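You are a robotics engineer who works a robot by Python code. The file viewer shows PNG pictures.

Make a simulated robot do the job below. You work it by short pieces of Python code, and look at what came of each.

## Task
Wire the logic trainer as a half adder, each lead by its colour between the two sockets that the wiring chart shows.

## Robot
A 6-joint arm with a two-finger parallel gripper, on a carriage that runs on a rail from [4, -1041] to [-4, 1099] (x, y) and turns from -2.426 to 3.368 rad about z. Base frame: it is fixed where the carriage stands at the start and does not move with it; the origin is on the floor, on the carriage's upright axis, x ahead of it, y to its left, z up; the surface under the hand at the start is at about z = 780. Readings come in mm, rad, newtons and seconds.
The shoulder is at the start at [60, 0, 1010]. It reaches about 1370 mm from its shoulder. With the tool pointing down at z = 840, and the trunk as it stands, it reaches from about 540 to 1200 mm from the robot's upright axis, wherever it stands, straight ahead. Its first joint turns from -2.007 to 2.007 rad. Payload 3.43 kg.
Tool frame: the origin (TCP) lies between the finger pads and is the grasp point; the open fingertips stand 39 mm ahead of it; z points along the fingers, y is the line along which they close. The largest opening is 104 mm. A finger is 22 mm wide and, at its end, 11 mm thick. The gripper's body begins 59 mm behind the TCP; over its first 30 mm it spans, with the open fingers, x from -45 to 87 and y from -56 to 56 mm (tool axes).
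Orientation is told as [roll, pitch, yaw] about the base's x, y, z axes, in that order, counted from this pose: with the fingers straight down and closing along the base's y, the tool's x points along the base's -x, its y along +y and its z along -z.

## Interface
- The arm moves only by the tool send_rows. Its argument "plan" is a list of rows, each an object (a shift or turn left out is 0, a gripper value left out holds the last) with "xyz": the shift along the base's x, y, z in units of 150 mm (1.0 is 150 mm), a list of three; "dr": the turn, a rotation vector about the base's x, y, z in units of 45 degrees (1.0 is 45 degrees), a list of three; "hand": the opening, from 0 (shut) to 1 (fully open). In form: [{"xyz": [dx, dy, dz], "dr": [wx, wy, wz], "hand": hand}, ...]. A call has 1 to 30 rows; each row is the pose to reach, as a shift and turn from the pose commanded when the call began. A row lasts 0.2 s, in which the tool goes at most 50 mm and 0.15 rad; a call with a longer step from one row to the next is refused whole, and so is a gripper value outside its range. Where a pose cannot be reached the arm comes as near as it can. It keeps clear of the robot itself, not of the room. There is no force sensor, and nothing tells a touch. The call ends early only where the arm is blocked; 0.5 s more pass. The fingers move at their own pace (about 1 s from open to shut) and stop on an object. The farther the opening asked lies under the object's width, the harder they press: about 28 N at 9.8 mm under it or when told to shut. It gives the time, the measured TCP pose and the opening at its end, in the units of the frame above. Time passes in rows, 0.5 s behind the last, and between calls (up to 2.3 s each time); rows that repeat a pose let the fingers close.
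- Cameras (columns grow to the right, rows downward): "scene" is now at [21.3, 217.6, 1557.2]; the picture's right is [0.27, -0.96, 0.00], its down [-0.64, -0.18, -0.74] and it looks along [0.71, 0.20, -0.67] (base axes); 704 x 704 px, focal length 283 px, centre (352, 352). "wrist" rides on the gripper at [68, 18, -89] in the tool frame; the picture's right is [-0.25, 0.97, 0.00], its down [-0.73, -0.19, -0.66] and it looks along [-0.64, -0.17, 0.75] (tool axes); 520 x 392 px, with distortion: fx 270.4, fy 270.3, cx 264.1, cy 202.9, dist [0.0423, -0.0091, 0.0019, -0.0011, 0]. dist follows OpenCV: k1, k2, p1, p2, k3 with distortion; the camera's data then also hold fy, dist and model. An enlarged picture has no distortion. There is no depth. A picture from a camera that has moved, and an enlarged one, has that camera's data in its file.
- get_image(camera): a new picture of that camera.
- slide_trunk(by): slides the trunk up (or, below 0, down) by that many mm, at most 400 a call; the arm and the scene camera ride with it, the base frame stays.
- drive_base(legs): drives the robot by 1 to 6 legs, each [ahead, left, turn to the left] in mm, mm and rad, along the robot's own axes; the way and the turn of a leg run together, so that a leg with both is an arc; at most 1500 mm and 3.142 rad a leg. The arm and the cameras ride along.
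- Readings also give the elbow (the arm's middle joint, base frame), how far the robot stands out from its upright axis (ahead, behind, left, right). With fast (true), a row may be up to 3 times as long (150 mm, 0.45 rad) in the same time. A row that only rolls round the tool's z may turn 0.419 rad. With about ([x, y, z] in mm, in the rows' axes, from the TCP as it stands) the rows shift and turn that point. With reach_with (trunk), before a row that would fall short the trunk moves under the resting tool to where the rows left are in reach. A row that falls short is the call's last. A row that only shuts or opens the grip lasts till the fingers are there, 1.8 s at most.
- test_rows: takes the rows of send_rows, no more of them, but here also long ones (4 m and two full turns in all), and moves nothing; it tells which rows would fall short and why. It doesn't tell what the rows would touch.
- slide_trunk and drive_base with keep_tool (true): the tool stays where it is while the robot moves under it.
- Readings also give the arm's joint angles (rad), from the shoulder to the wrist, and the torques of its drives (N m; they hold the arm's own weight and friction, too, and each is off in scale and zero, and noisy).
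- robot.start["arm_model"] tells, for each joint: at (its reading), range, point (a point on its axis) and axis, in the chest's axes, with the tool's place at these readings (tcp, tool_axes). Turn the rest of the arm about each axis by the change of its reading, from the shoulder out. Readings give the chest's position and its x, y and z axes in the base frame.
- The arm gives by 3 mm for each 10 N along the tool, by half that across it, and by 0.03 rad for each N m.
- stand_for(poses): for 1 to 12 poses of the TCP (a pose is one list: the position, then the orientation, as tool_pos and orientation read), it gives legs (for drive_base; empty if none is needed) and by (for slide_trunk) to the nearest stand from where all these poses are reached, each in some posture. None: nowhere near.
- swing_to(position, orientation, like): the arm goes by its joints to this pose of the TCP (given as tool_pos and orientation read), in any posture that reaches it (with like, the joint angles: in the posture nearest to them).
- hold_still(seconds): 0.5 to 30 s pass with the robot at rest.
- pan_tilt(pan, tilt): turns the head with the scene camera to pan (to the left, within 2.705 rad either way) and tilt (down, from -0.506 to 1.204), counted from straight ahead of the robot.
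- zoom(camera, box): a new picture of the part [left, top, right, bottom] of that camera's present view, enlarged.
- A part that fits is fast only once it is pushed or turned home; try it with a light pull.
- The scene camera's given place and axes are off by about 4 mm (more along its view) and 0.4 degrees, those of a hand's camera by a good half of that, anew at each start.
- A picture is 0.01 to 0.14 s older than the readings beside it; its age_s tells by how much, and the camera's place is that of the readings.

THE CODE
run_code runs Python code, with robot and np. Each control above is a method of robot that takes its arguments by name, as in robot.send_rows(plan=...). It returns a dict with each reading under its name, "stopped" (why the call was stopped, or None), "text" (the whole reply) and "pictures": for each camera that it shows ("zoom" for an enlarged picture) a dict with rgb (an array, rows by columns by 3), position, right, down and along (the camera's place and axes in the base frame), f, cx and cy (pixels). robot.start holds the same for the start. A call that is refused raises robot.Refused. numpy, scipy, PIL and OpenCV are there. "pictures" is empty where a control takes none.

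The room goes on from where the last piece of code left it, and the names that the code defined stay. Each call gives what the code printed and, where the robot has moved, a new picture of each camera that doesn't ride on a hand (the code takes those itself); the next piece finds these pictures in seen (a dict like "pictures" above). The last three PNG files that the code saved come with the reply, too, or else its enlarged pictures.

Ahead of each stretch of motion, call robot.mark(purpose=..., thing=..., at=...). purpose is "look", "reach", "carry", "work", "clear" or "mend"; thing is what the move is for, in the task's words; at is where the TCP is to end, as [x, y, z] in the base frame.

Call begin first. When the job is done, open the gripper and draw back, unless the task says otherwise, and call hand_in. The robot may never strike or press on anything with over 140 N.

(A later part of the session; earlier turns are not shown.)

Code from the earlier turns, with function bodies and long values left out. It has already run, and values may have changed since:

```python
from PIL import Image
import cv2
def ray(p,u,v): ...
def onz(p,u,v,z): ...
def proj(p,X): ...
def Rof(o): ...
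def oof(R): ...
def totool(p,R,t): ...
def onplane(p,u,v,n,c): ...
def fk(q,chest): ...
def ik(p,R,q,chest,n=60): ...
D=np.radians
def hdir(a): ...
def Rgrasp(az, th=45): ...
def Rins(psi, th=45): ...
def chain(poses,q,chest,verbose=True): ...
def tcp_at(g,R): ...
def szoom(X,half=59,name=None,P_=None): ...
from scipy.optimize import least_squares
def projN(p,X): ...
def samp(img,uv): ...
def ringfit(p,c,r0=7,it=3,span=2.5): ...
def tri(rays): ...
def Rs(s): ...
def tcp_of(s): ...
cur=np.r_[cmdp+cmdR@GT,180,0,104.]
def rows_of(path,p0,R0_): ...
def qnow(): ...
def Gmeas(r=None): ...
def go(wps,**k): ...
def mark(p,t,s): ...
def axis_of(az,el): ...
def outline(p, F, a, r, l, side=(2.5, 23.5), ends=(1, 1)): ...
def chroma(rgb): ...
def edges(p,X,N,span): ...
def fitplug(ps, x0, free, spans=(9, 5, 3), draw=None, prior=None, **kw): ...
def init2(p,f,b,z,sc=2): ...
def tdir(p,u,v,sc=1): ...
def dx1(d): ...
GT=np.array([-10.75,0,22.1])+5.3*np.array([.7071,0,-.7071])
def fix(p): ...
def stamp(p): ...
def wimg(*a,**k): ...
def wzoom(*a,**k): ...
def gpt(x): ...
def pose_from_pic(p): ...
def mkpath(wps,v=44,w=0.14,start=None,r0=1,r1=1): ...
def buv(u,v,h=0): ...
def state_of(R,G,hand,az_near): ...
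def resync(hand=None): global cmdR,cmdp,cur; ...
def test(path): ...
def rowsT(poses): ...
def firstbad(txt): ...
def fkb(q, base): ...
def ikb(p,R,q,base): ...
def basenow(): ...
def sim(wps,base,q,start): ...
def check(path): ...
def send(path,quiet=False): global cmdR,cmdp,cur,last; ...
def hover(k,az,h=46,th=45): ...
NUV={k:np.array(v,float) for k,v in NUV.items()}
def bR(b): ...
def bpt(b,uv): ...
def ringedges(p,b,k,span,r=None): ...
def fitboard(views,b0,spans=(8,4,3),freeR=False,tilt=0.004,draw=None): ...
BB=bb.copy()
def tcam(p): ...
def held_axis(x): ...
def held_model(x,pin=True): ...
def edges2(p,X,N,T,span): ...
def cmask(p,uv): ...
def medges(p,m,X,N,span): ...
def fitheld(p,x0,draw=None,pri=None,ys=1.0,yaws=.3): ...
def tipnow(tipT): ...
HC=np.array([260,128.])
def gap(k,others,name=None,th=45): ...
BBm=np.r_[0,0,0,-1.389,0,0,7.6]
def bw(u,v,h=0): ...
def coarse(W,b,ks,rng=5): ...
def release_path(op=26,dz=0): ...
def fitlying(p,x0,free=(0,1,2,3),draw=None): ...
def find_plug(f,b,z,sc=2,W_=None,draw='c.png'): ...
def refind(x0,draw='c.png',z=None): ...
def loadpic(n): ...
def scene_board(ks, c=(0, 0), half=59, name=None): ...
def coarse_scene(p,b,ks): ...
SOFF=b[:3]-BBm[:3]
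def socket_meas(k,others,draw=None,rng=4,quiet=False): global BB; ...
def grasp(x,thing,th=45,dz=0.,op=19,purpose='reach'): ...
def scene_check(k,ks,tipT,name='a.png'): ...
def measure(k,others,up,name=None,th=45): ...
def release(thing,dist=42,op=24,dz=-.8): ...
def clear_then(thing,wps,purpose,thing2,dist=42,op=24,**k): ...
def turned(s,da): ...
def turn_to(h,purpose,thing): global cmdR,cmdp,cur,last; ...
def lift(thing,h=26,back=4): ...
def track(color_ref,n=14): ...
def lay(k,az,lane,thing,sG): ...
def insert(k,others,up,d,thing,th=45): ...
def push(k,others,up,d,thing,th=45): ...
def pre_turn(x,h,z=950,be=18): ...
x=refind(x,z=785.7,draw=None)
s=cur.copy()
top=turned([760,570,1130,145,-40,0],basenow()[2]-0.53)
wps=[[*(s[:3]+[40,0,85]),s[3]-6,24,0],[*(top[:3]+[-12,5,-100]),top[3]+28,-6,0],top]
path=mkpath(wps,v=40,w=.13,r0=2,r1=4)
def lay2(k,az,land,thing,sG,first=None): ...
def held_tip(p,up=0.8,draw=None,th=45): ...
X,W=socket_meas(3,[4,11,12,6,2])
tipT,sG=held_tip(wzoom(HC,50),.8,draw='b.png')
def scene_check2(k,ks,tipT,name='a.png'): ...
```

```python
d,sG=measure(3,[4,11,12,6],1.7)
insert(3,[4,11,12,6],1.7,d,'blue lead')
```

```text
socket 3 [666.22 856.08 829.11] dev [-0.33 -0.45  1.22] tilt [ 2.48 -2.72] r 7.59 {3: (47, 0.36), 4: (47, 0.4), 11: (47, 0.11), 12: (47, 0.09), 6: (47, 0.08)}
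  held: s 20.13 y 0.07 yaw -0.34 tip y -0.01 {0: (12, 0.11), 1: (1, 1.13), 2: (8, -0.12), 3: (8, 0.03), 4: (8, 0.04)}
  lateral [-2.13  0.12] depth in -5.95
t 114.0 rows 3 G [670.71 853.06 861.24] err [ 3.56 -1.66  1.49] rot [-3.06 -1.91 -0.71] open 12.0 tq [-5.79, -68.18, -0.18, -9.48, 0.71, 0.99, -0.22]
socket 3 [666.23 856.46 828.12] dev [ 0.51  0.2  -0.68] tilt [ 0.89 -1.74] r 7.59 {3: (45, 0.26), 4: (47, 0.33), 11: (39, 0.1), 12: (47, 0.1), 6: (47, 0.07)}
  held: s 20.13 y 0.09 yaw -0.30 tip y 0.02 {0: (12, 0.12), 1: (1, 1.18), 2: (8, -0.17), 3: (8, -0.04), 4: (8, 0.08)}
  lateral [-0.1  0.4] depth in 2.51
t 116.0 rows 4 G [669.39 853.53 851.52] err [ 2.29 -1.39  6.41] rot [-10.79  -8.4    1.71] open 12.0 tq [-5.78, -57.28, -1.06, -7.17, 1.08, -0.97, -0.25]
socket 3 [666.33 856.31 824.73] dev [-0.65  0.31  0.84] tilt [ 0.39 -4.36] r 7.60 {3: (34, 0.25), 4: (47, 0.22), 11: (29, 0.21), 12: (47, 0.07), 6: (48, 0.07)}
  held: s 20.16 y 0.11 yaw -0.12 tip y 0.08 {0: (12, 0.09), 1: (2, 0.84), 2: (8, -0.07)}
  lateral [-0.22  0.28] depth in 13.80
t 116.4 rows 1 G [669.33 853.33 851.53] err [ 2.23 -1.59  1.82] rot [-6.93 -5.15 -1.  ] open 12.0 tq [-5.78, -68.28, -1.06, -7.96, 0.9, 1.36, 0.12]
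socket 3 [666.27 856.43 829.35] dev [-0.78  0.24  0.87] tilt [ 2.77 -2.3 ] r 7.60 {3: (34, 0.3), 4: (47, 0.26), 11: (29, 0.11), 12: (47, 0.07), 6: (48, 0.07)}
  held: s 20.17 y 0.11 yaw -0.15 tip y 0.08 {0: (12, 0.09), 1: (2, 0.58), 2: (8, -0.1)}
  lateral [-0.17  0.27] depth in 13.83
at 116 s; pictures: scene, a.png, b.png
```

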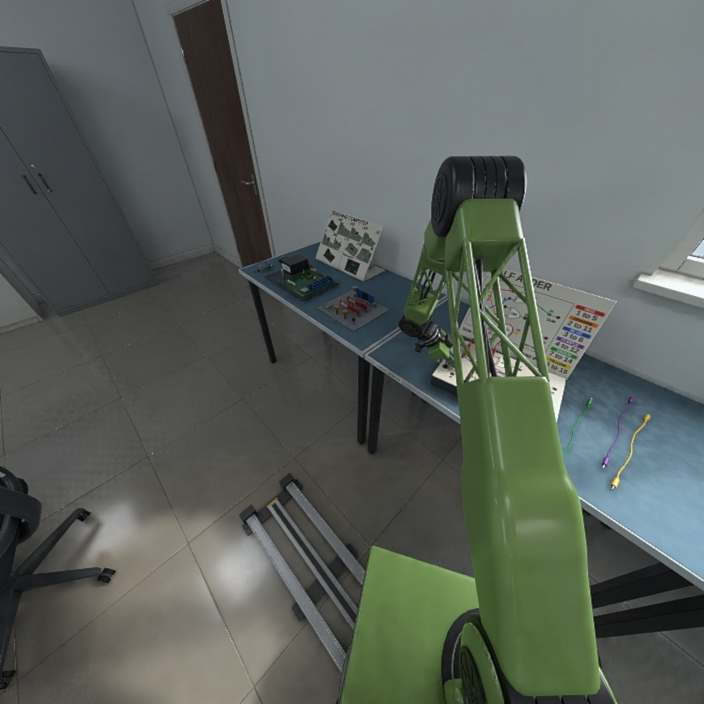

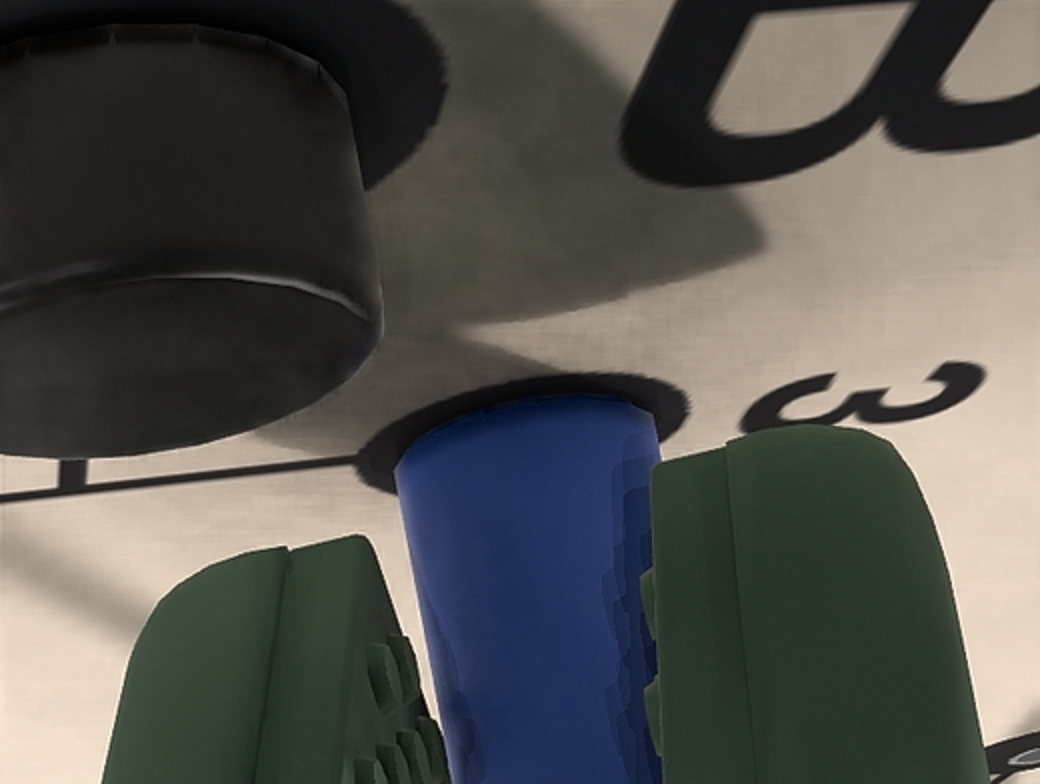

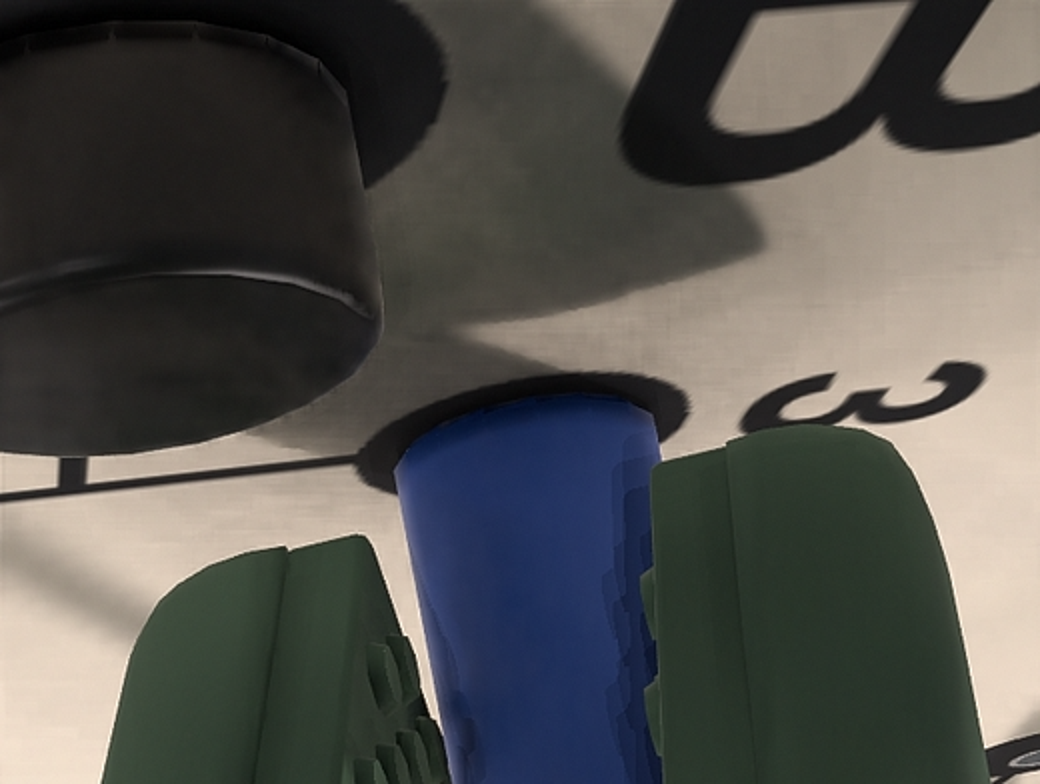

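```python
clear_then('blue lead',[[*bw(-145,-55,125),145,-25,28],[*bw(-30,-25,140),215,10,28],[*bw(105,30,62),288,45,28]],'reach','blue lead')
W=wimg('a.png'); szoom(bw(0,0,20),66,'b.png');
```

```text
{'n': 28, 'margin': array([1.63, 0.9 , 0.55, 1.82, 0.97, 0.33]), 'q1': (np.float64(-0.33), np.float64(0.08)), 'q6': np.float64(0.44), 'step': array([0.04, 0.07, 0.04, 0.17, 0.11, 0.32])}
t 117.7 rows 3 G [654.17 877.4  881.36] err [ 2.81 -2.7   1.81] rot [-2.1  -5.47  1.76] open 24.4 tq [-5.46, -67.44, -0.36, -10.37, 0.21, 1.01, -0.28]
t 123.1 rows 25 G [785.3  630.78 894.01] err [ 1.82 -0.79  1.71] rot [5.92 5.68 3.52] open 27.7 tq [-3.74, -64.86, 0.51, -9.63, 0.0, 1.0, -0.08]
at 123 s; pictures: scene, a.png, b.png
```

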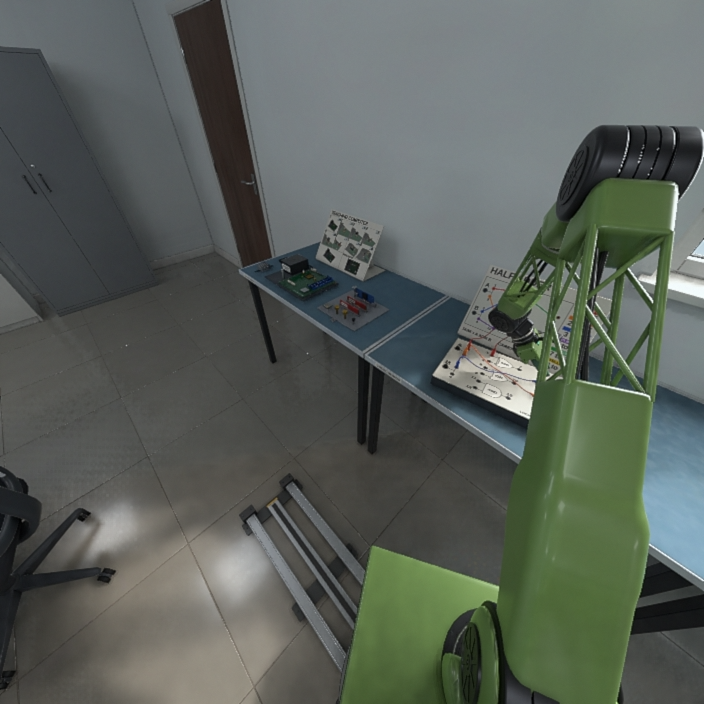

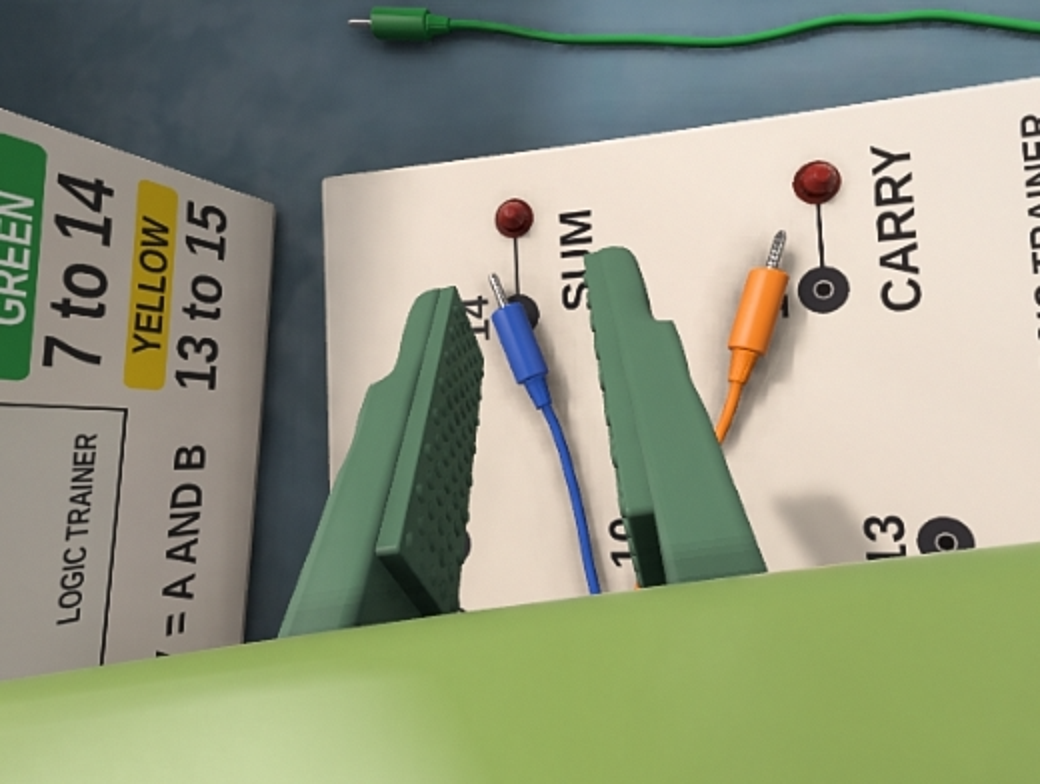

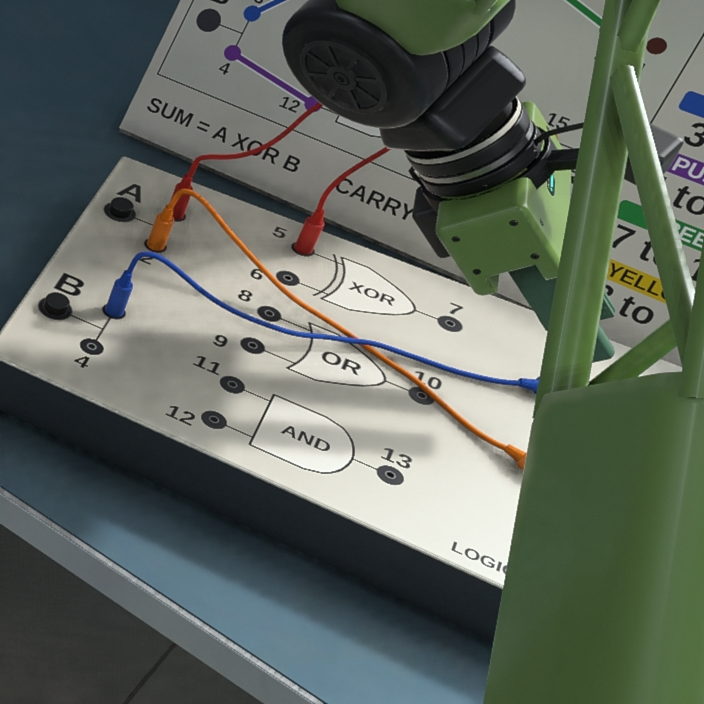

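```python
X,W=socket_meas(15,[13,14])
x=np.array(init2(W,(509,307),(533,376),X[2]+6)); x=refind(x,z=X[2]+6)
tgt=[*(gpt(x)+[0,0,20]),x[3],45,25]
mark('reach','blue lead',tgt); go([tgt],v=25,r0=1,r1=1)
X,W=socket_meas(15,[14,13]); x=refind(x,z=X[2]+6); W=wimg('a.png')
```

```text
socket 15 [704.91 593.97 829.08] dev [-0.62  1.01  0.49] tilt [ 0.31 -1.55] r 7.58 {15: (47, 0.29), 13: (29, 0.33), 14: (25, 0.21)}
plug [806.4  611.3  835.08 299.33   0.     5.91  26.  ] res 0.08 n 40 uv [129.08  48.88   4.78]
t 124.0 rows 3 G [798.94 625.88 855.42] err [ 2.58 -3.29  0.34] rot [ 4.88  4.37 -2.19] open 24.3 tq [-6.4, -67.43, -0.32, -7.74, 0.04, 0.66, -0.08]
socket 15 [703.92 594.67 829.8 ] dev [-0.85 -0.78 -0.15] tilt [-0.45 -3.79] r 7.60 {15: (47, 0.65), 14: (22, 0.27)}
plug [805.48 611.81 835.8  299.22   0.     5.92  26.  ] res 0.07 n 40 uv [128.42  48.06   5.5 ]
at 124 s; pictures: scene, c.png, a.png
```

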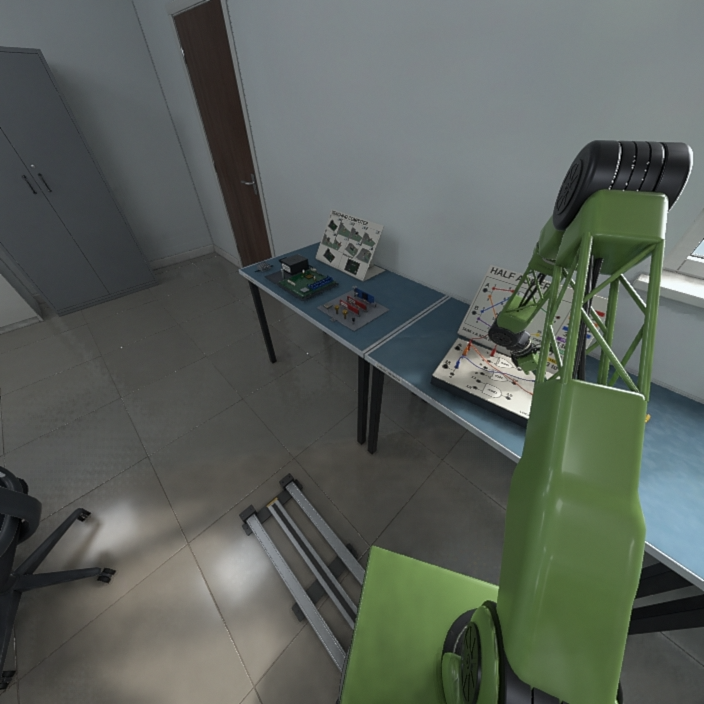

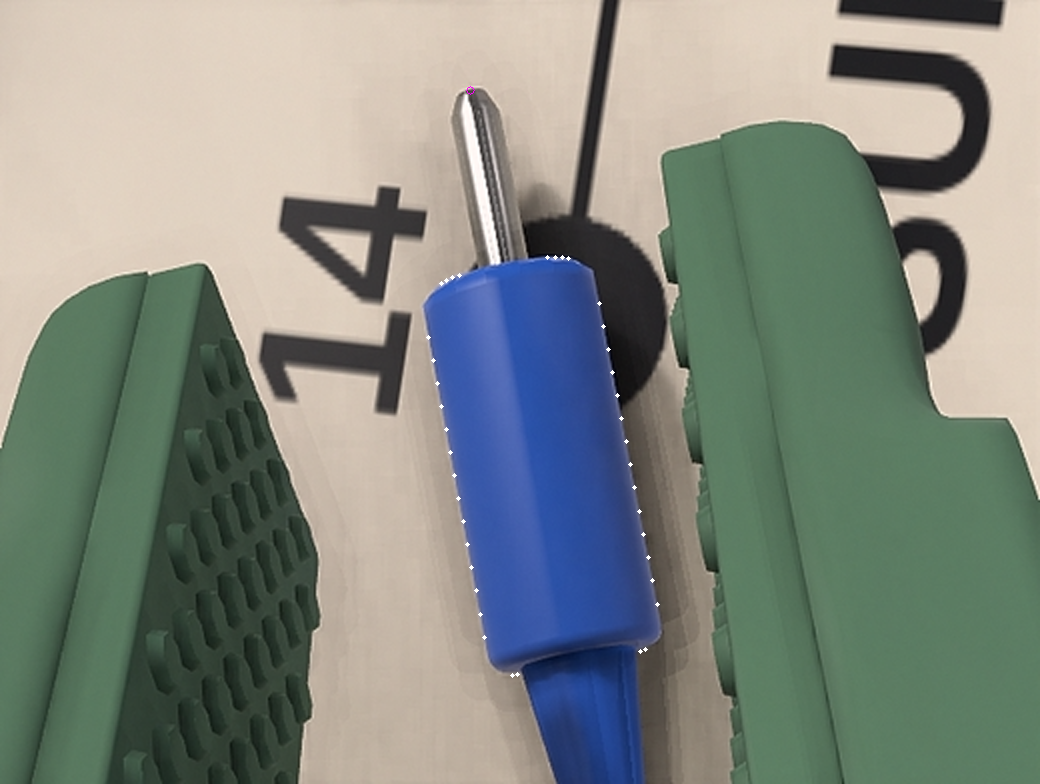

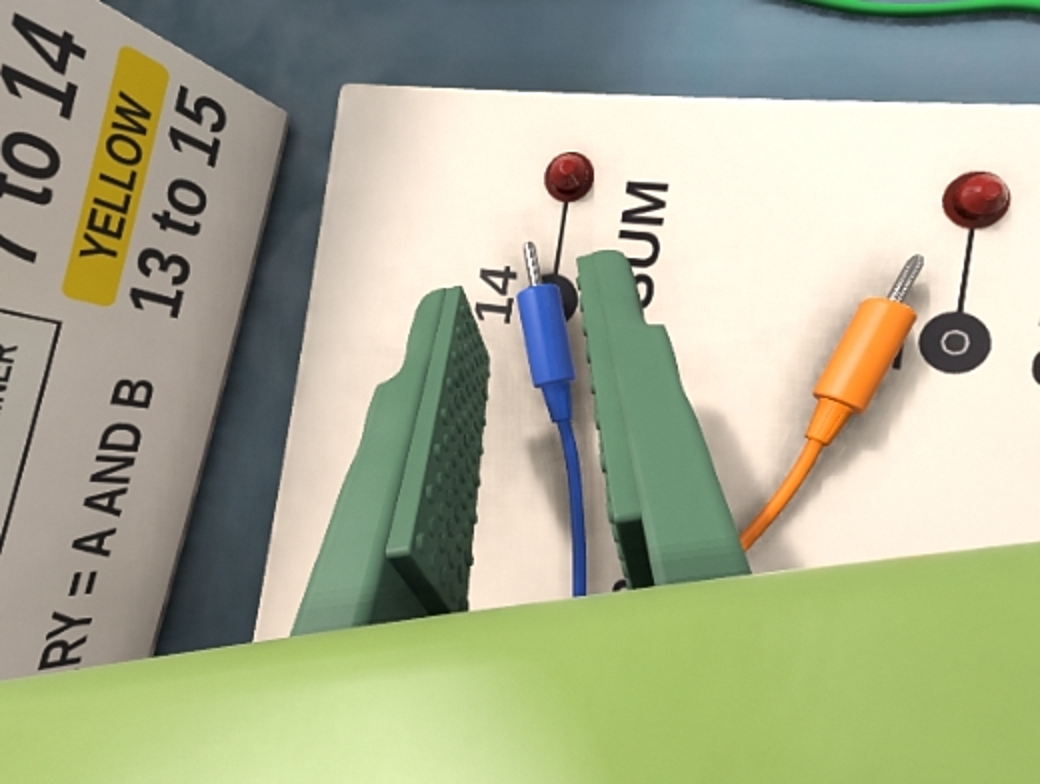

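```python
grasp(x,'blue lead',dz=-1.5)
X,W=socket_meas(15,[14]); up=X[2]+6-cur[2]; print('up',up)
tipT,sG=lift('blue lead')
wps=[[*bw(35,35,100),280,0,0],[*bw(-40,55,85),260,-39,0],[*bw(-50,58,sG+14+4.5),255,-45,0]]
path=mkpath(wps,v=34,w=.125,r0=2,r1=3); print(check(path))
mark('carry','blue lead',wps[-1]); send(path)
d,sG=measure(6,[5,8,2,1,3],.8,'b.png'); W=wimg('a.png'); szoom(bw(-60,30,40),50,'c.png');
```

```text
t 125.8 rows 5 G [797.62 628.39 836.84] err [ 2.15 -1.31  2.53] rot [4.53 0.91 2.56] open 11.7 tq [-6.0, -66.15, 0.52, -9.12, 0.02, 0.81, 0.06]
socket 15 [704.37 593.73 828.91] dev [-0.83  0.26  1.14] tilt [ -2.16 -12.49] r 7.60 {15: (36, 0.64), 14: (11, 0.26)}
up 0.6056813450359186
t 126.9 rows 3 G [796.01 632.4  861.03] err [ 2.49 -0.79  0.72] rot [5.05 2.02 3.85] open 11.7 tq [-4.7, -67.6, -1.54, -10.24, 0.27, 1.01, -0.19]
  held: s 21.39 y 0.83 yaw 1.54 tip y 1.21 {0: (12, 0.18), 1: (5, 0.37), 2: (8, -0.04), 3: (8, 0.06), 4: (8, -0.04)}
{'n': 17, 'margin': array([1.7 , 1.  , 0.54, 1.09, 1.19, 0.3 ]), 'q1': (np.float64(0.06), np.float64(0.26)), 'q6': np.float64(0.56), 'step': array([0.02, 0.03, 0.04, 0.26, 0.05, 0.19])}
t 130.8 rows 17 G [785.04 787.24 872.58] err [ 2.04 -1.85  2.39] rot [ 3.61 -8.25 -2.09] open 12.1 tq [-6.49, -65.12, -1.11, -10.23, 0.56, 0.95, 0.15]
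socket 6 [780.74 790.32 828.72] dev [-0.21 -0.61  0.81] tilt [0.9 1.8] r 7.60 {6: (47, 0.27), 5: (32, 0.2), 8: (47, 0.48), 2: (29, 0.15), 1: (22, 0.13)}
  held: s 21.24 y 0.27 yaw 0.46 tip y 0.38 {0: (12, 0.12), 1: (5, 1.14), 2: (8, 0.08), 3: (8, 0.07), 4: (8, -0.03)}
  lateral [-1.96  1.78] depth in -6.22
at 131 s; pictures: scene, b.png, a.png, c.png
```

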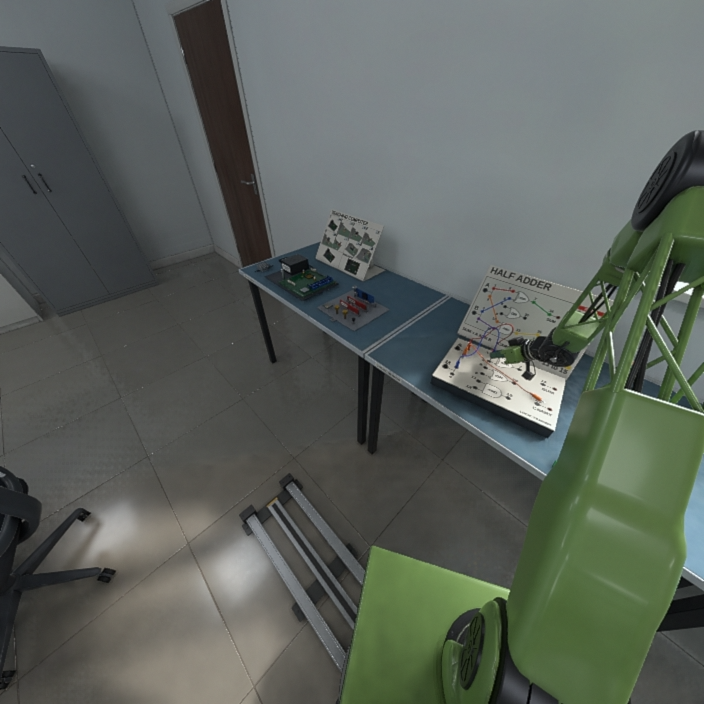

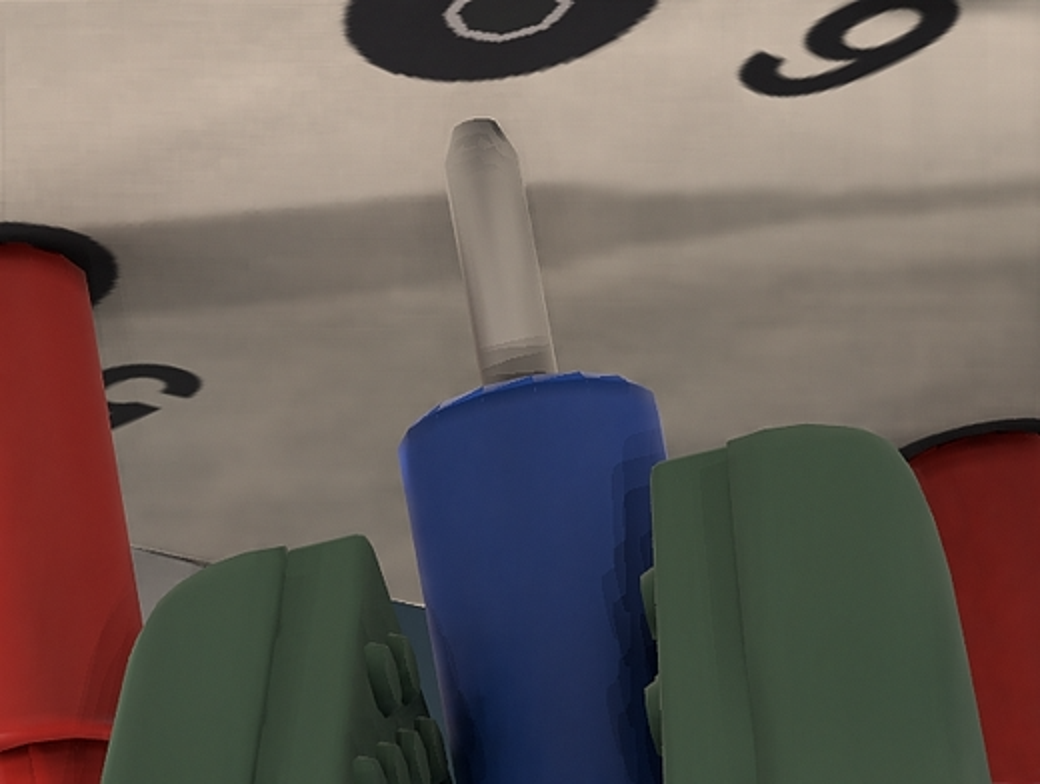

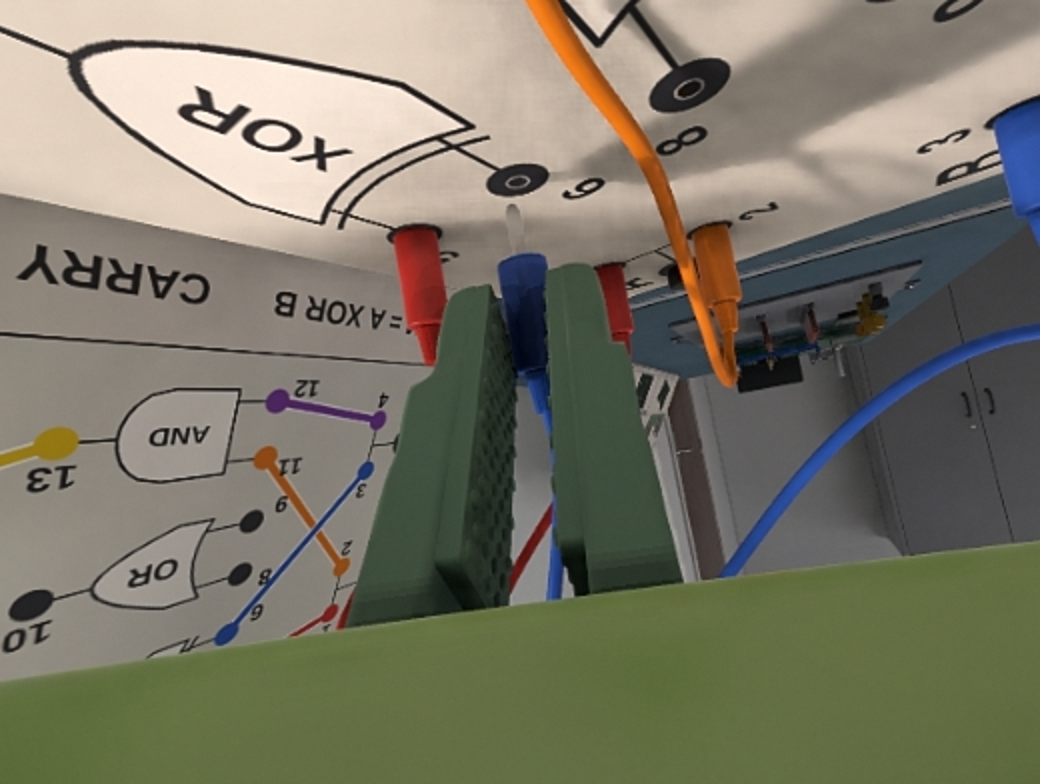

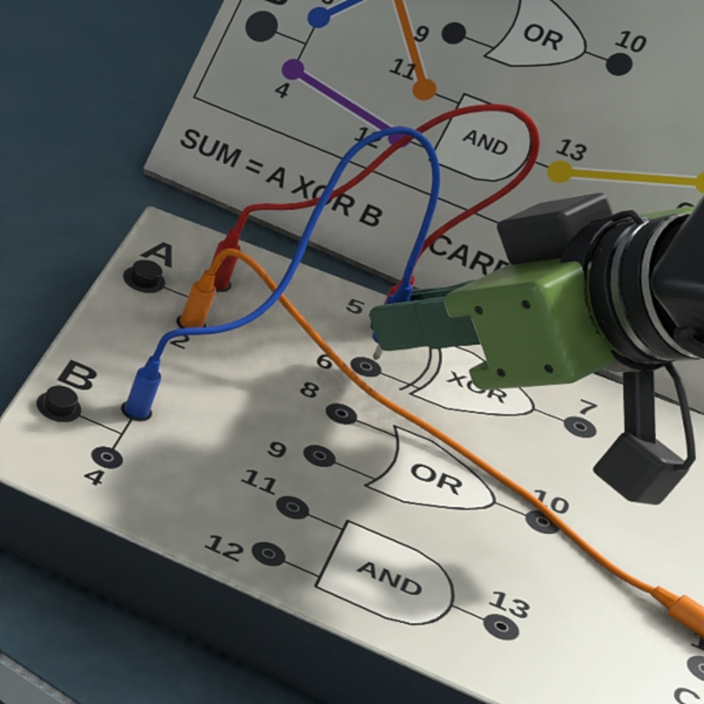

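```python
tipT,sG=held_tip(wzoom(HC,50),.8); scene_check2(6,[6,8,9,11,4],tipT)
```

```text
held: s 21.24 y 0.27 yaw 0.46 tip y 0.38 {0: (12, 0.14), 1: (5, 1.12), 2: (8, 0.08), 3: (8, 0.1), 4: (8, -0.02)}
at 131 s; pictures: a.png
```

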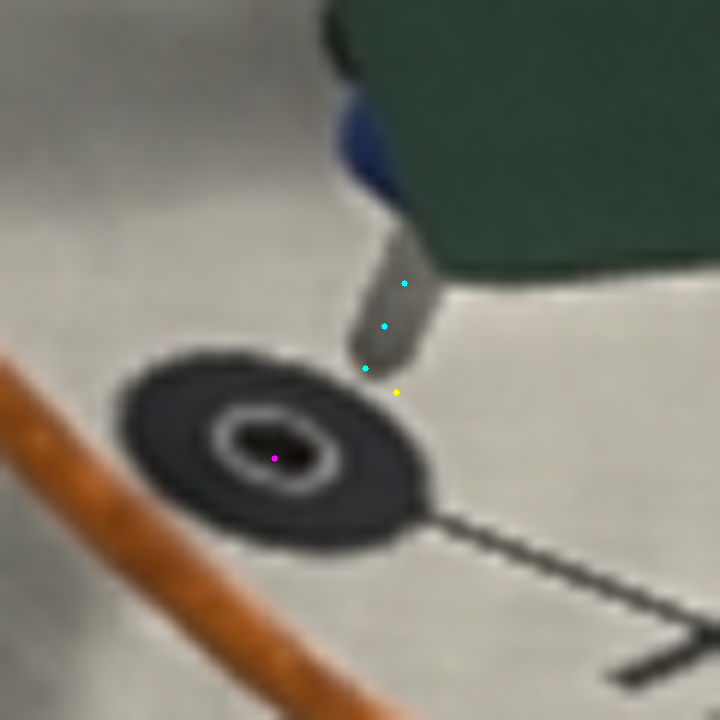

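```python
def insert(k,others,up,d,thing,th=45):
    global ZFREE; ZFREE=bpt(BB,NUV[k])[0][2]
    t1=cur.copy(); t1[:2]+=d[:2]; t1[2]+=min(0,d[2]+2.5); t2=t1.copy(); t2[2]=cur[2]+d[2]-.5; t3=t2.copy(); t3[2]-=3.2
    tf=t3.copy(); tf[2]-=10.5
    mark('work',thing,tf); send([t1,t2,t3])
    d,s=measure(k,others,up,'a.png',th)
    assert d[2]>2.0 and np.linalg.norm(d[:2])<1.4,'not in'
    push(k,others,up,d,thing,th)
def push(k,others,up,d,thing,th=45):
    t=cur.copy(); t[2]-=13.75-d[2]+3.4
    go([t],v=4.5,r0=0,r1=1)
    d,s=measure(k,others,up,'a.png',th)
    assert d[2]>13.3,'not home'
    over=ZFREE-bpt(BB,NUV[k])[0][2]; print('overtravel %.1f'%over)
    t=cur.copy(); t[2]+=np.clip(over,2.5,5.5)+1.3; send([t])
    d,s=measure(k,others,up,'b.png',th)
    assert d[2]>13.3,'came out'
d,sG=measure(6,[5,8,2,1],1.2)
insert(6,[5,8,2,1],1.2,d,'blue lead')
```

```text
socket 6 [780.74 790.31 828.73] dev [-0.21 -0.63  0.82] tilt [0.88 1.79] r 7.60 {6: (47, 0.28), 5: (32, 0.23), 8: (47, 0.5), 2: (29, 0.15), 1: (22, 0.16)}
  held: s 21.09 y 0.34 yaw 0.39 tip y 0.43 {0: (12, 0.17), 1: (4, 0.95), 2: (8, 0.07), 3: (8, 0.01), 4: (8, 0.04)}
  lateral [-1.82  2.14] depth in -6.36
t 131.7 rows 3 G [783.31 788.95 861.88] err [ 2.13 -2.28  1.75] rot [ 3.97 -6.89 -0.67] open 12.1 tq [-4.03, -65.59, 0.28, -9.12, 0.81, 0.82, -0.25]
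socket 6 [780.59 789.95 828.15] dev [-0.28 -1.42 -0.4 ] tilt [0.86 2.1 ] r 7.61 {6: (43, 0.26), 5: (32, 0.2), 8: (47, 0.46), 2: (33, 0.11), 1: (17, 0.11)}
  held: s 21.15 y 0.31 yaw 0.28 tip y 0.38 {0: (12, 0.11), 1: (5, 1.19), 2: (8, 0.1), 3: (7, 0.16), 4: (8, -0.07)}
  lateral [-0.16 -0.36] depth in 3.18
t 132.7 rows 4 G [782.65 788.71 850.58] err [ 1.47 -2.51  4.43] rot [10.49 -5.69  2.16] open 12.1 tq [-4.32, -54.96, -0.99, -6.03, 0.15, -1.35, 0.03]
socket 6 [780.64 790.22 824.59] dev [-0.89 -1.38 -1.28] tilt [1.29 3.81] r 7.62 {6: (33, 0.16), 5: (32, 0.18), 8: (47, 0.34), 2: (33, 0.1), 1: (17, 0.26)}
  held: s 21.23 y 0.27 yaw -0.06 tip y 0.25 {0: (12, 0.26), 1: (5, 0.44), 2: (7, -0.15)}
  lateral [-0.19 -0.28] depth in 13.67
overtravel 4.1
t 133.2 rows 1 G [782.75 788.85 850.66] err [ 1.57 -2.37 -0.94] rot [ 3.9  -3.23  0.88] open 12.1 tq [-5.0, -69.6, -0.43, -9.61, 0.92, 1.42, -0.22]
socket 6 [780.6  790.11 829.98] dev [-0.83 -1.35 -1.26] tilt [0.9  3.35] r 7.62 {6: (33, 0.15), 5: (32, 0.16), 8: (47, 0.32), 2: (33, 0.09), 1: (18, 0.15)}
  held: s 21.26 y 0.27 yaw 0.01 tip y 0.27 {0: (12, 0.26), 1: (5, 0.65), 2: (7, -0.13)}
  lateral [-0.12 -0.17] depth in 13.65
at 133 s; pictures: scene, a.png, b.png
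```

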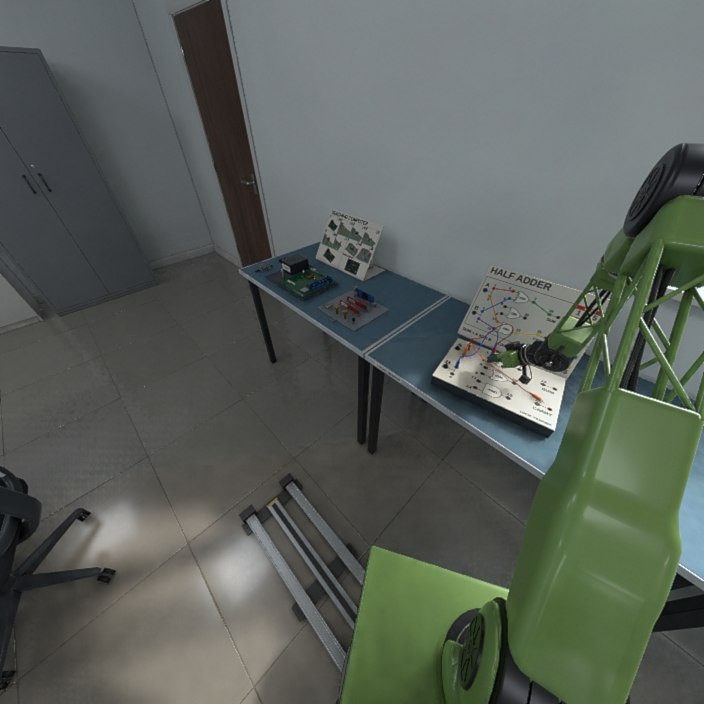

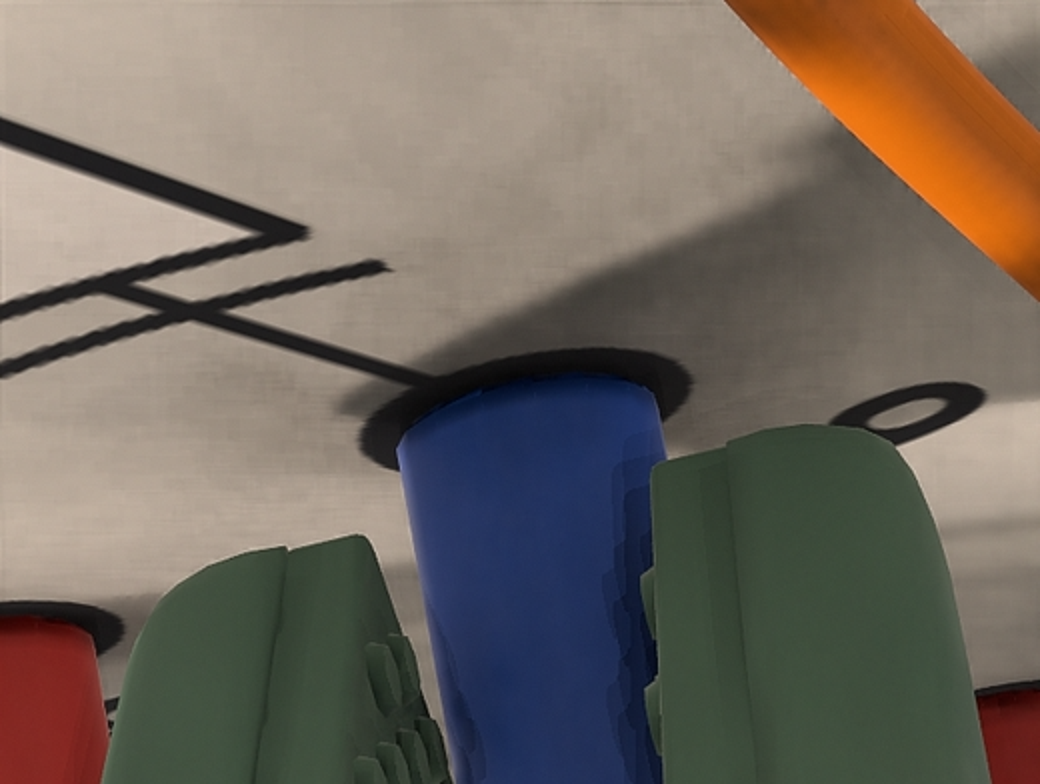

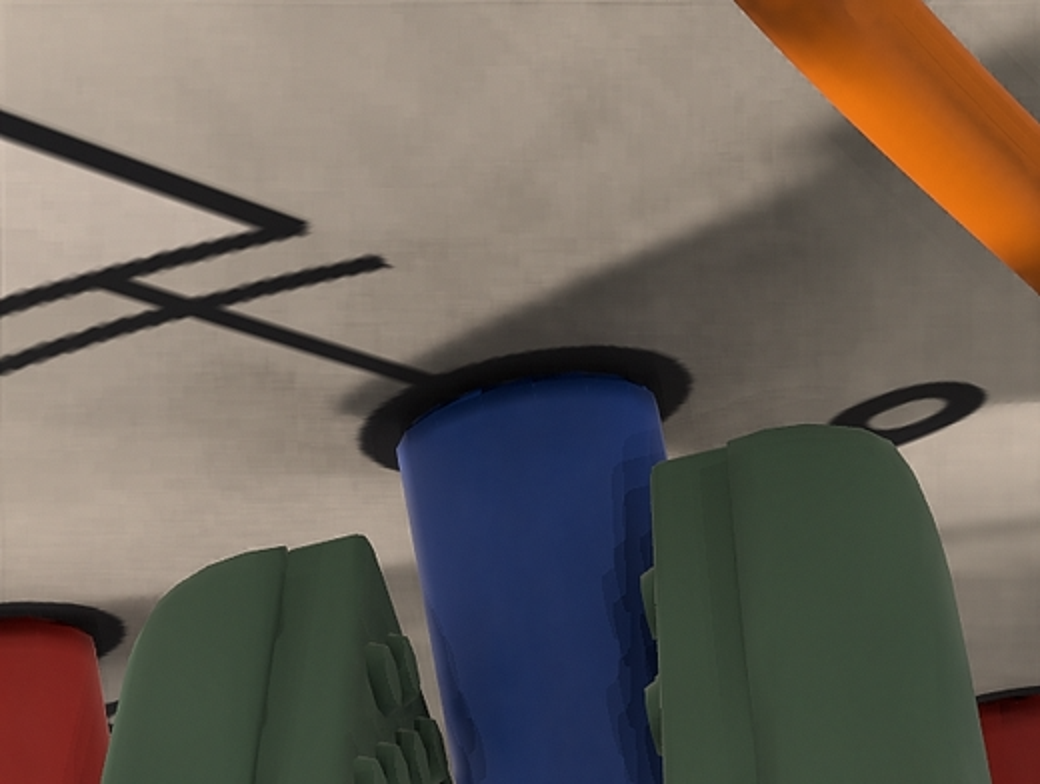

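```python
q,b,info=scene_board([4,8,9,11,12,13,14,15],(10,0),66); SOFF=b[:3]-BBm[:3]; print(SOFF,info)
x,e,n=fitlying(q,np.r_[bw(131,-35,6),262,0,6,25.85],free=(0,1,3)); print(x,e,(x[:3]-BBm[:3])@bR(BBm))
Image.fromarray(q['rgb']).save('b.png')
x[:3]-=[1.8,-1.5,1]
tgt=[*(gpt(x)+[0,0,21]),x[3],45,25]
clear_then('blue lead',[[*bw(45,5,80),258,-10,25],[*(gpt(x)+[0,3,48]),x[3],38,25],tgt],'reach','orange lead')
X,W=socket_meas(15,[14,13]); x=refind(x,z=X[2]+6); W=wimg('a.png'); szoom(bw(0,0,40),66,'b.png');
```

```text
[-0.27  2.86 10.09] {4: (48, 0.29), 8: (48, 0.17), 9: (48, 0.17), 11: (48, 0.19), 12: (48, 0.19), 13: (48, 0.19), 14: (47, 0.12), 15: (45, 0.14)}
numpy/_core/fromnumeric.py:3860: RuntimeWarning: Mean of empty slice.
  return _methods._mean(a, axis=axis, dtype=dtype,
numpy/_core/_methods.py:144: RuntimeWarning: invalid value encountered in scalar divide
  ret = ret.dtype.type(ret / rcount)
[702.78 430.68 836.3  308.06   0.     6.    25.85] nan [287.99 -85.69   6.  ]
{'n': 19, 'margin': array([1.64, 0.94, 0.19, 0.91, 1.23, 0.25]), 'q1': (np.float64(0.24), np.float64(0.32)), 'q6': np.float64(0.41), 'step': array([0.02, 0.05, 0.06, 0.38, 0.13, 0.36])}
t 134.5 rows 3 G [773.56 760.43 880.82] err [ 0.09 -2.03  0.28] rot [ 2.15 -2.04 -0.41] open 24.8 tq [-3.97, -65.83, -0.43, -10.62, 0.99, 1.07, -0.02]
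t 138.5 rows 16 G [689.28 446.   857.01] err [ 0.94 -2.33  0.71] rot [5.37 5.13 4.23] open 24.8 tq [-6.07, -56.63, -0.51, -6.53, 0.31, 1.03, 0.03]
Traceback (most recent call last):
  File "code62", line 8, in <module>
    X,W=socket_meas(15,[14,13]); x=refind(x,z=X[2]+6); W=wimg('a.png'); szoom(bw(0,0,40),66,'b.png');
        ~~~~~~~~~~~^^^^^^^^^^^^
  File "code39", line 5, in socket_meas
    dl=coarse(W,b,ks,rng); b[:3]+=dl
  File "code30", line 6, in coarse
    I=np.vstack([bpt(b,NUV[k]+5.6*n) for k in ks]); O=np.vstack([bpt(b,NUV[k]+10*n) for k in ks]); best=(-9e9,None)
ValueError: need at least one array to concatenate
at 138 s; pictures: scene, b.png
```

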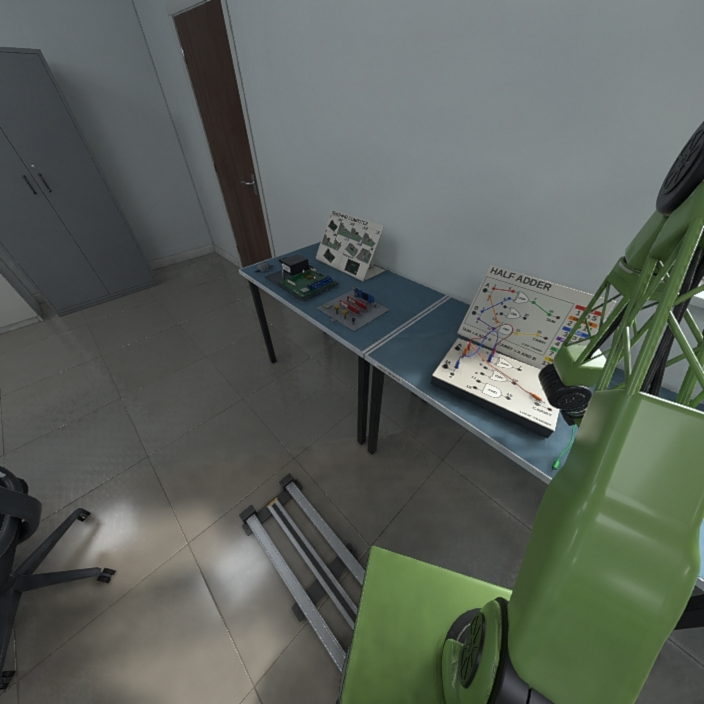

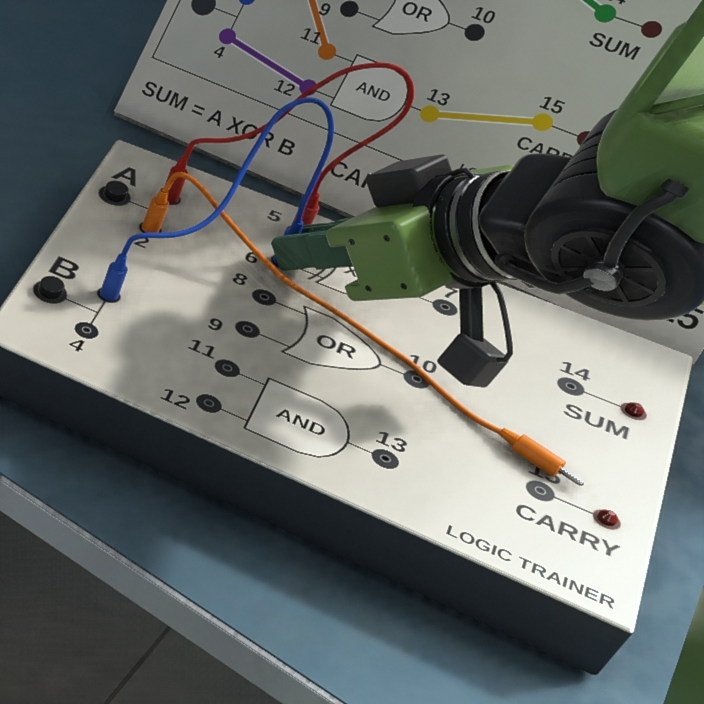

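```python
x0=np.array(init2(q,(558,470),(519,444),BBm[2]+6,sc=1)); x0[:3]=onz(q,558,470,BBm[2]+6); x0[6]=25.85
x,e,n=fitplug([q],x0,(0,1,3),spans=(4,3,2.5),draw='a.png'); print(x0,x,e,n,(x[:3]-BBm[:3])@bR(BBm))
_refind=refind
def refind(x0,draw='c.png',z=None,tol=12):
    x=_refind(x0,draw,z); assert np.linalg.norm(x[:3]-np.array(x0)[:3])<tol and abs(x[3]-x0[3])<15,'fit strayed'; return x
szoom(bw(40,-20,20),66,'b.png'); W=wimg('c.png')
```

```text
[724.02 590.46 836.3  261.07   0.     6.    25.85] [725.14 590.31 836.3  261.4    0.     6.    25.85] 0.23899615321504974 40 [135.04 -34.84   6.  ]
at 138 s; pictures: a.png, b.png, c.png
```

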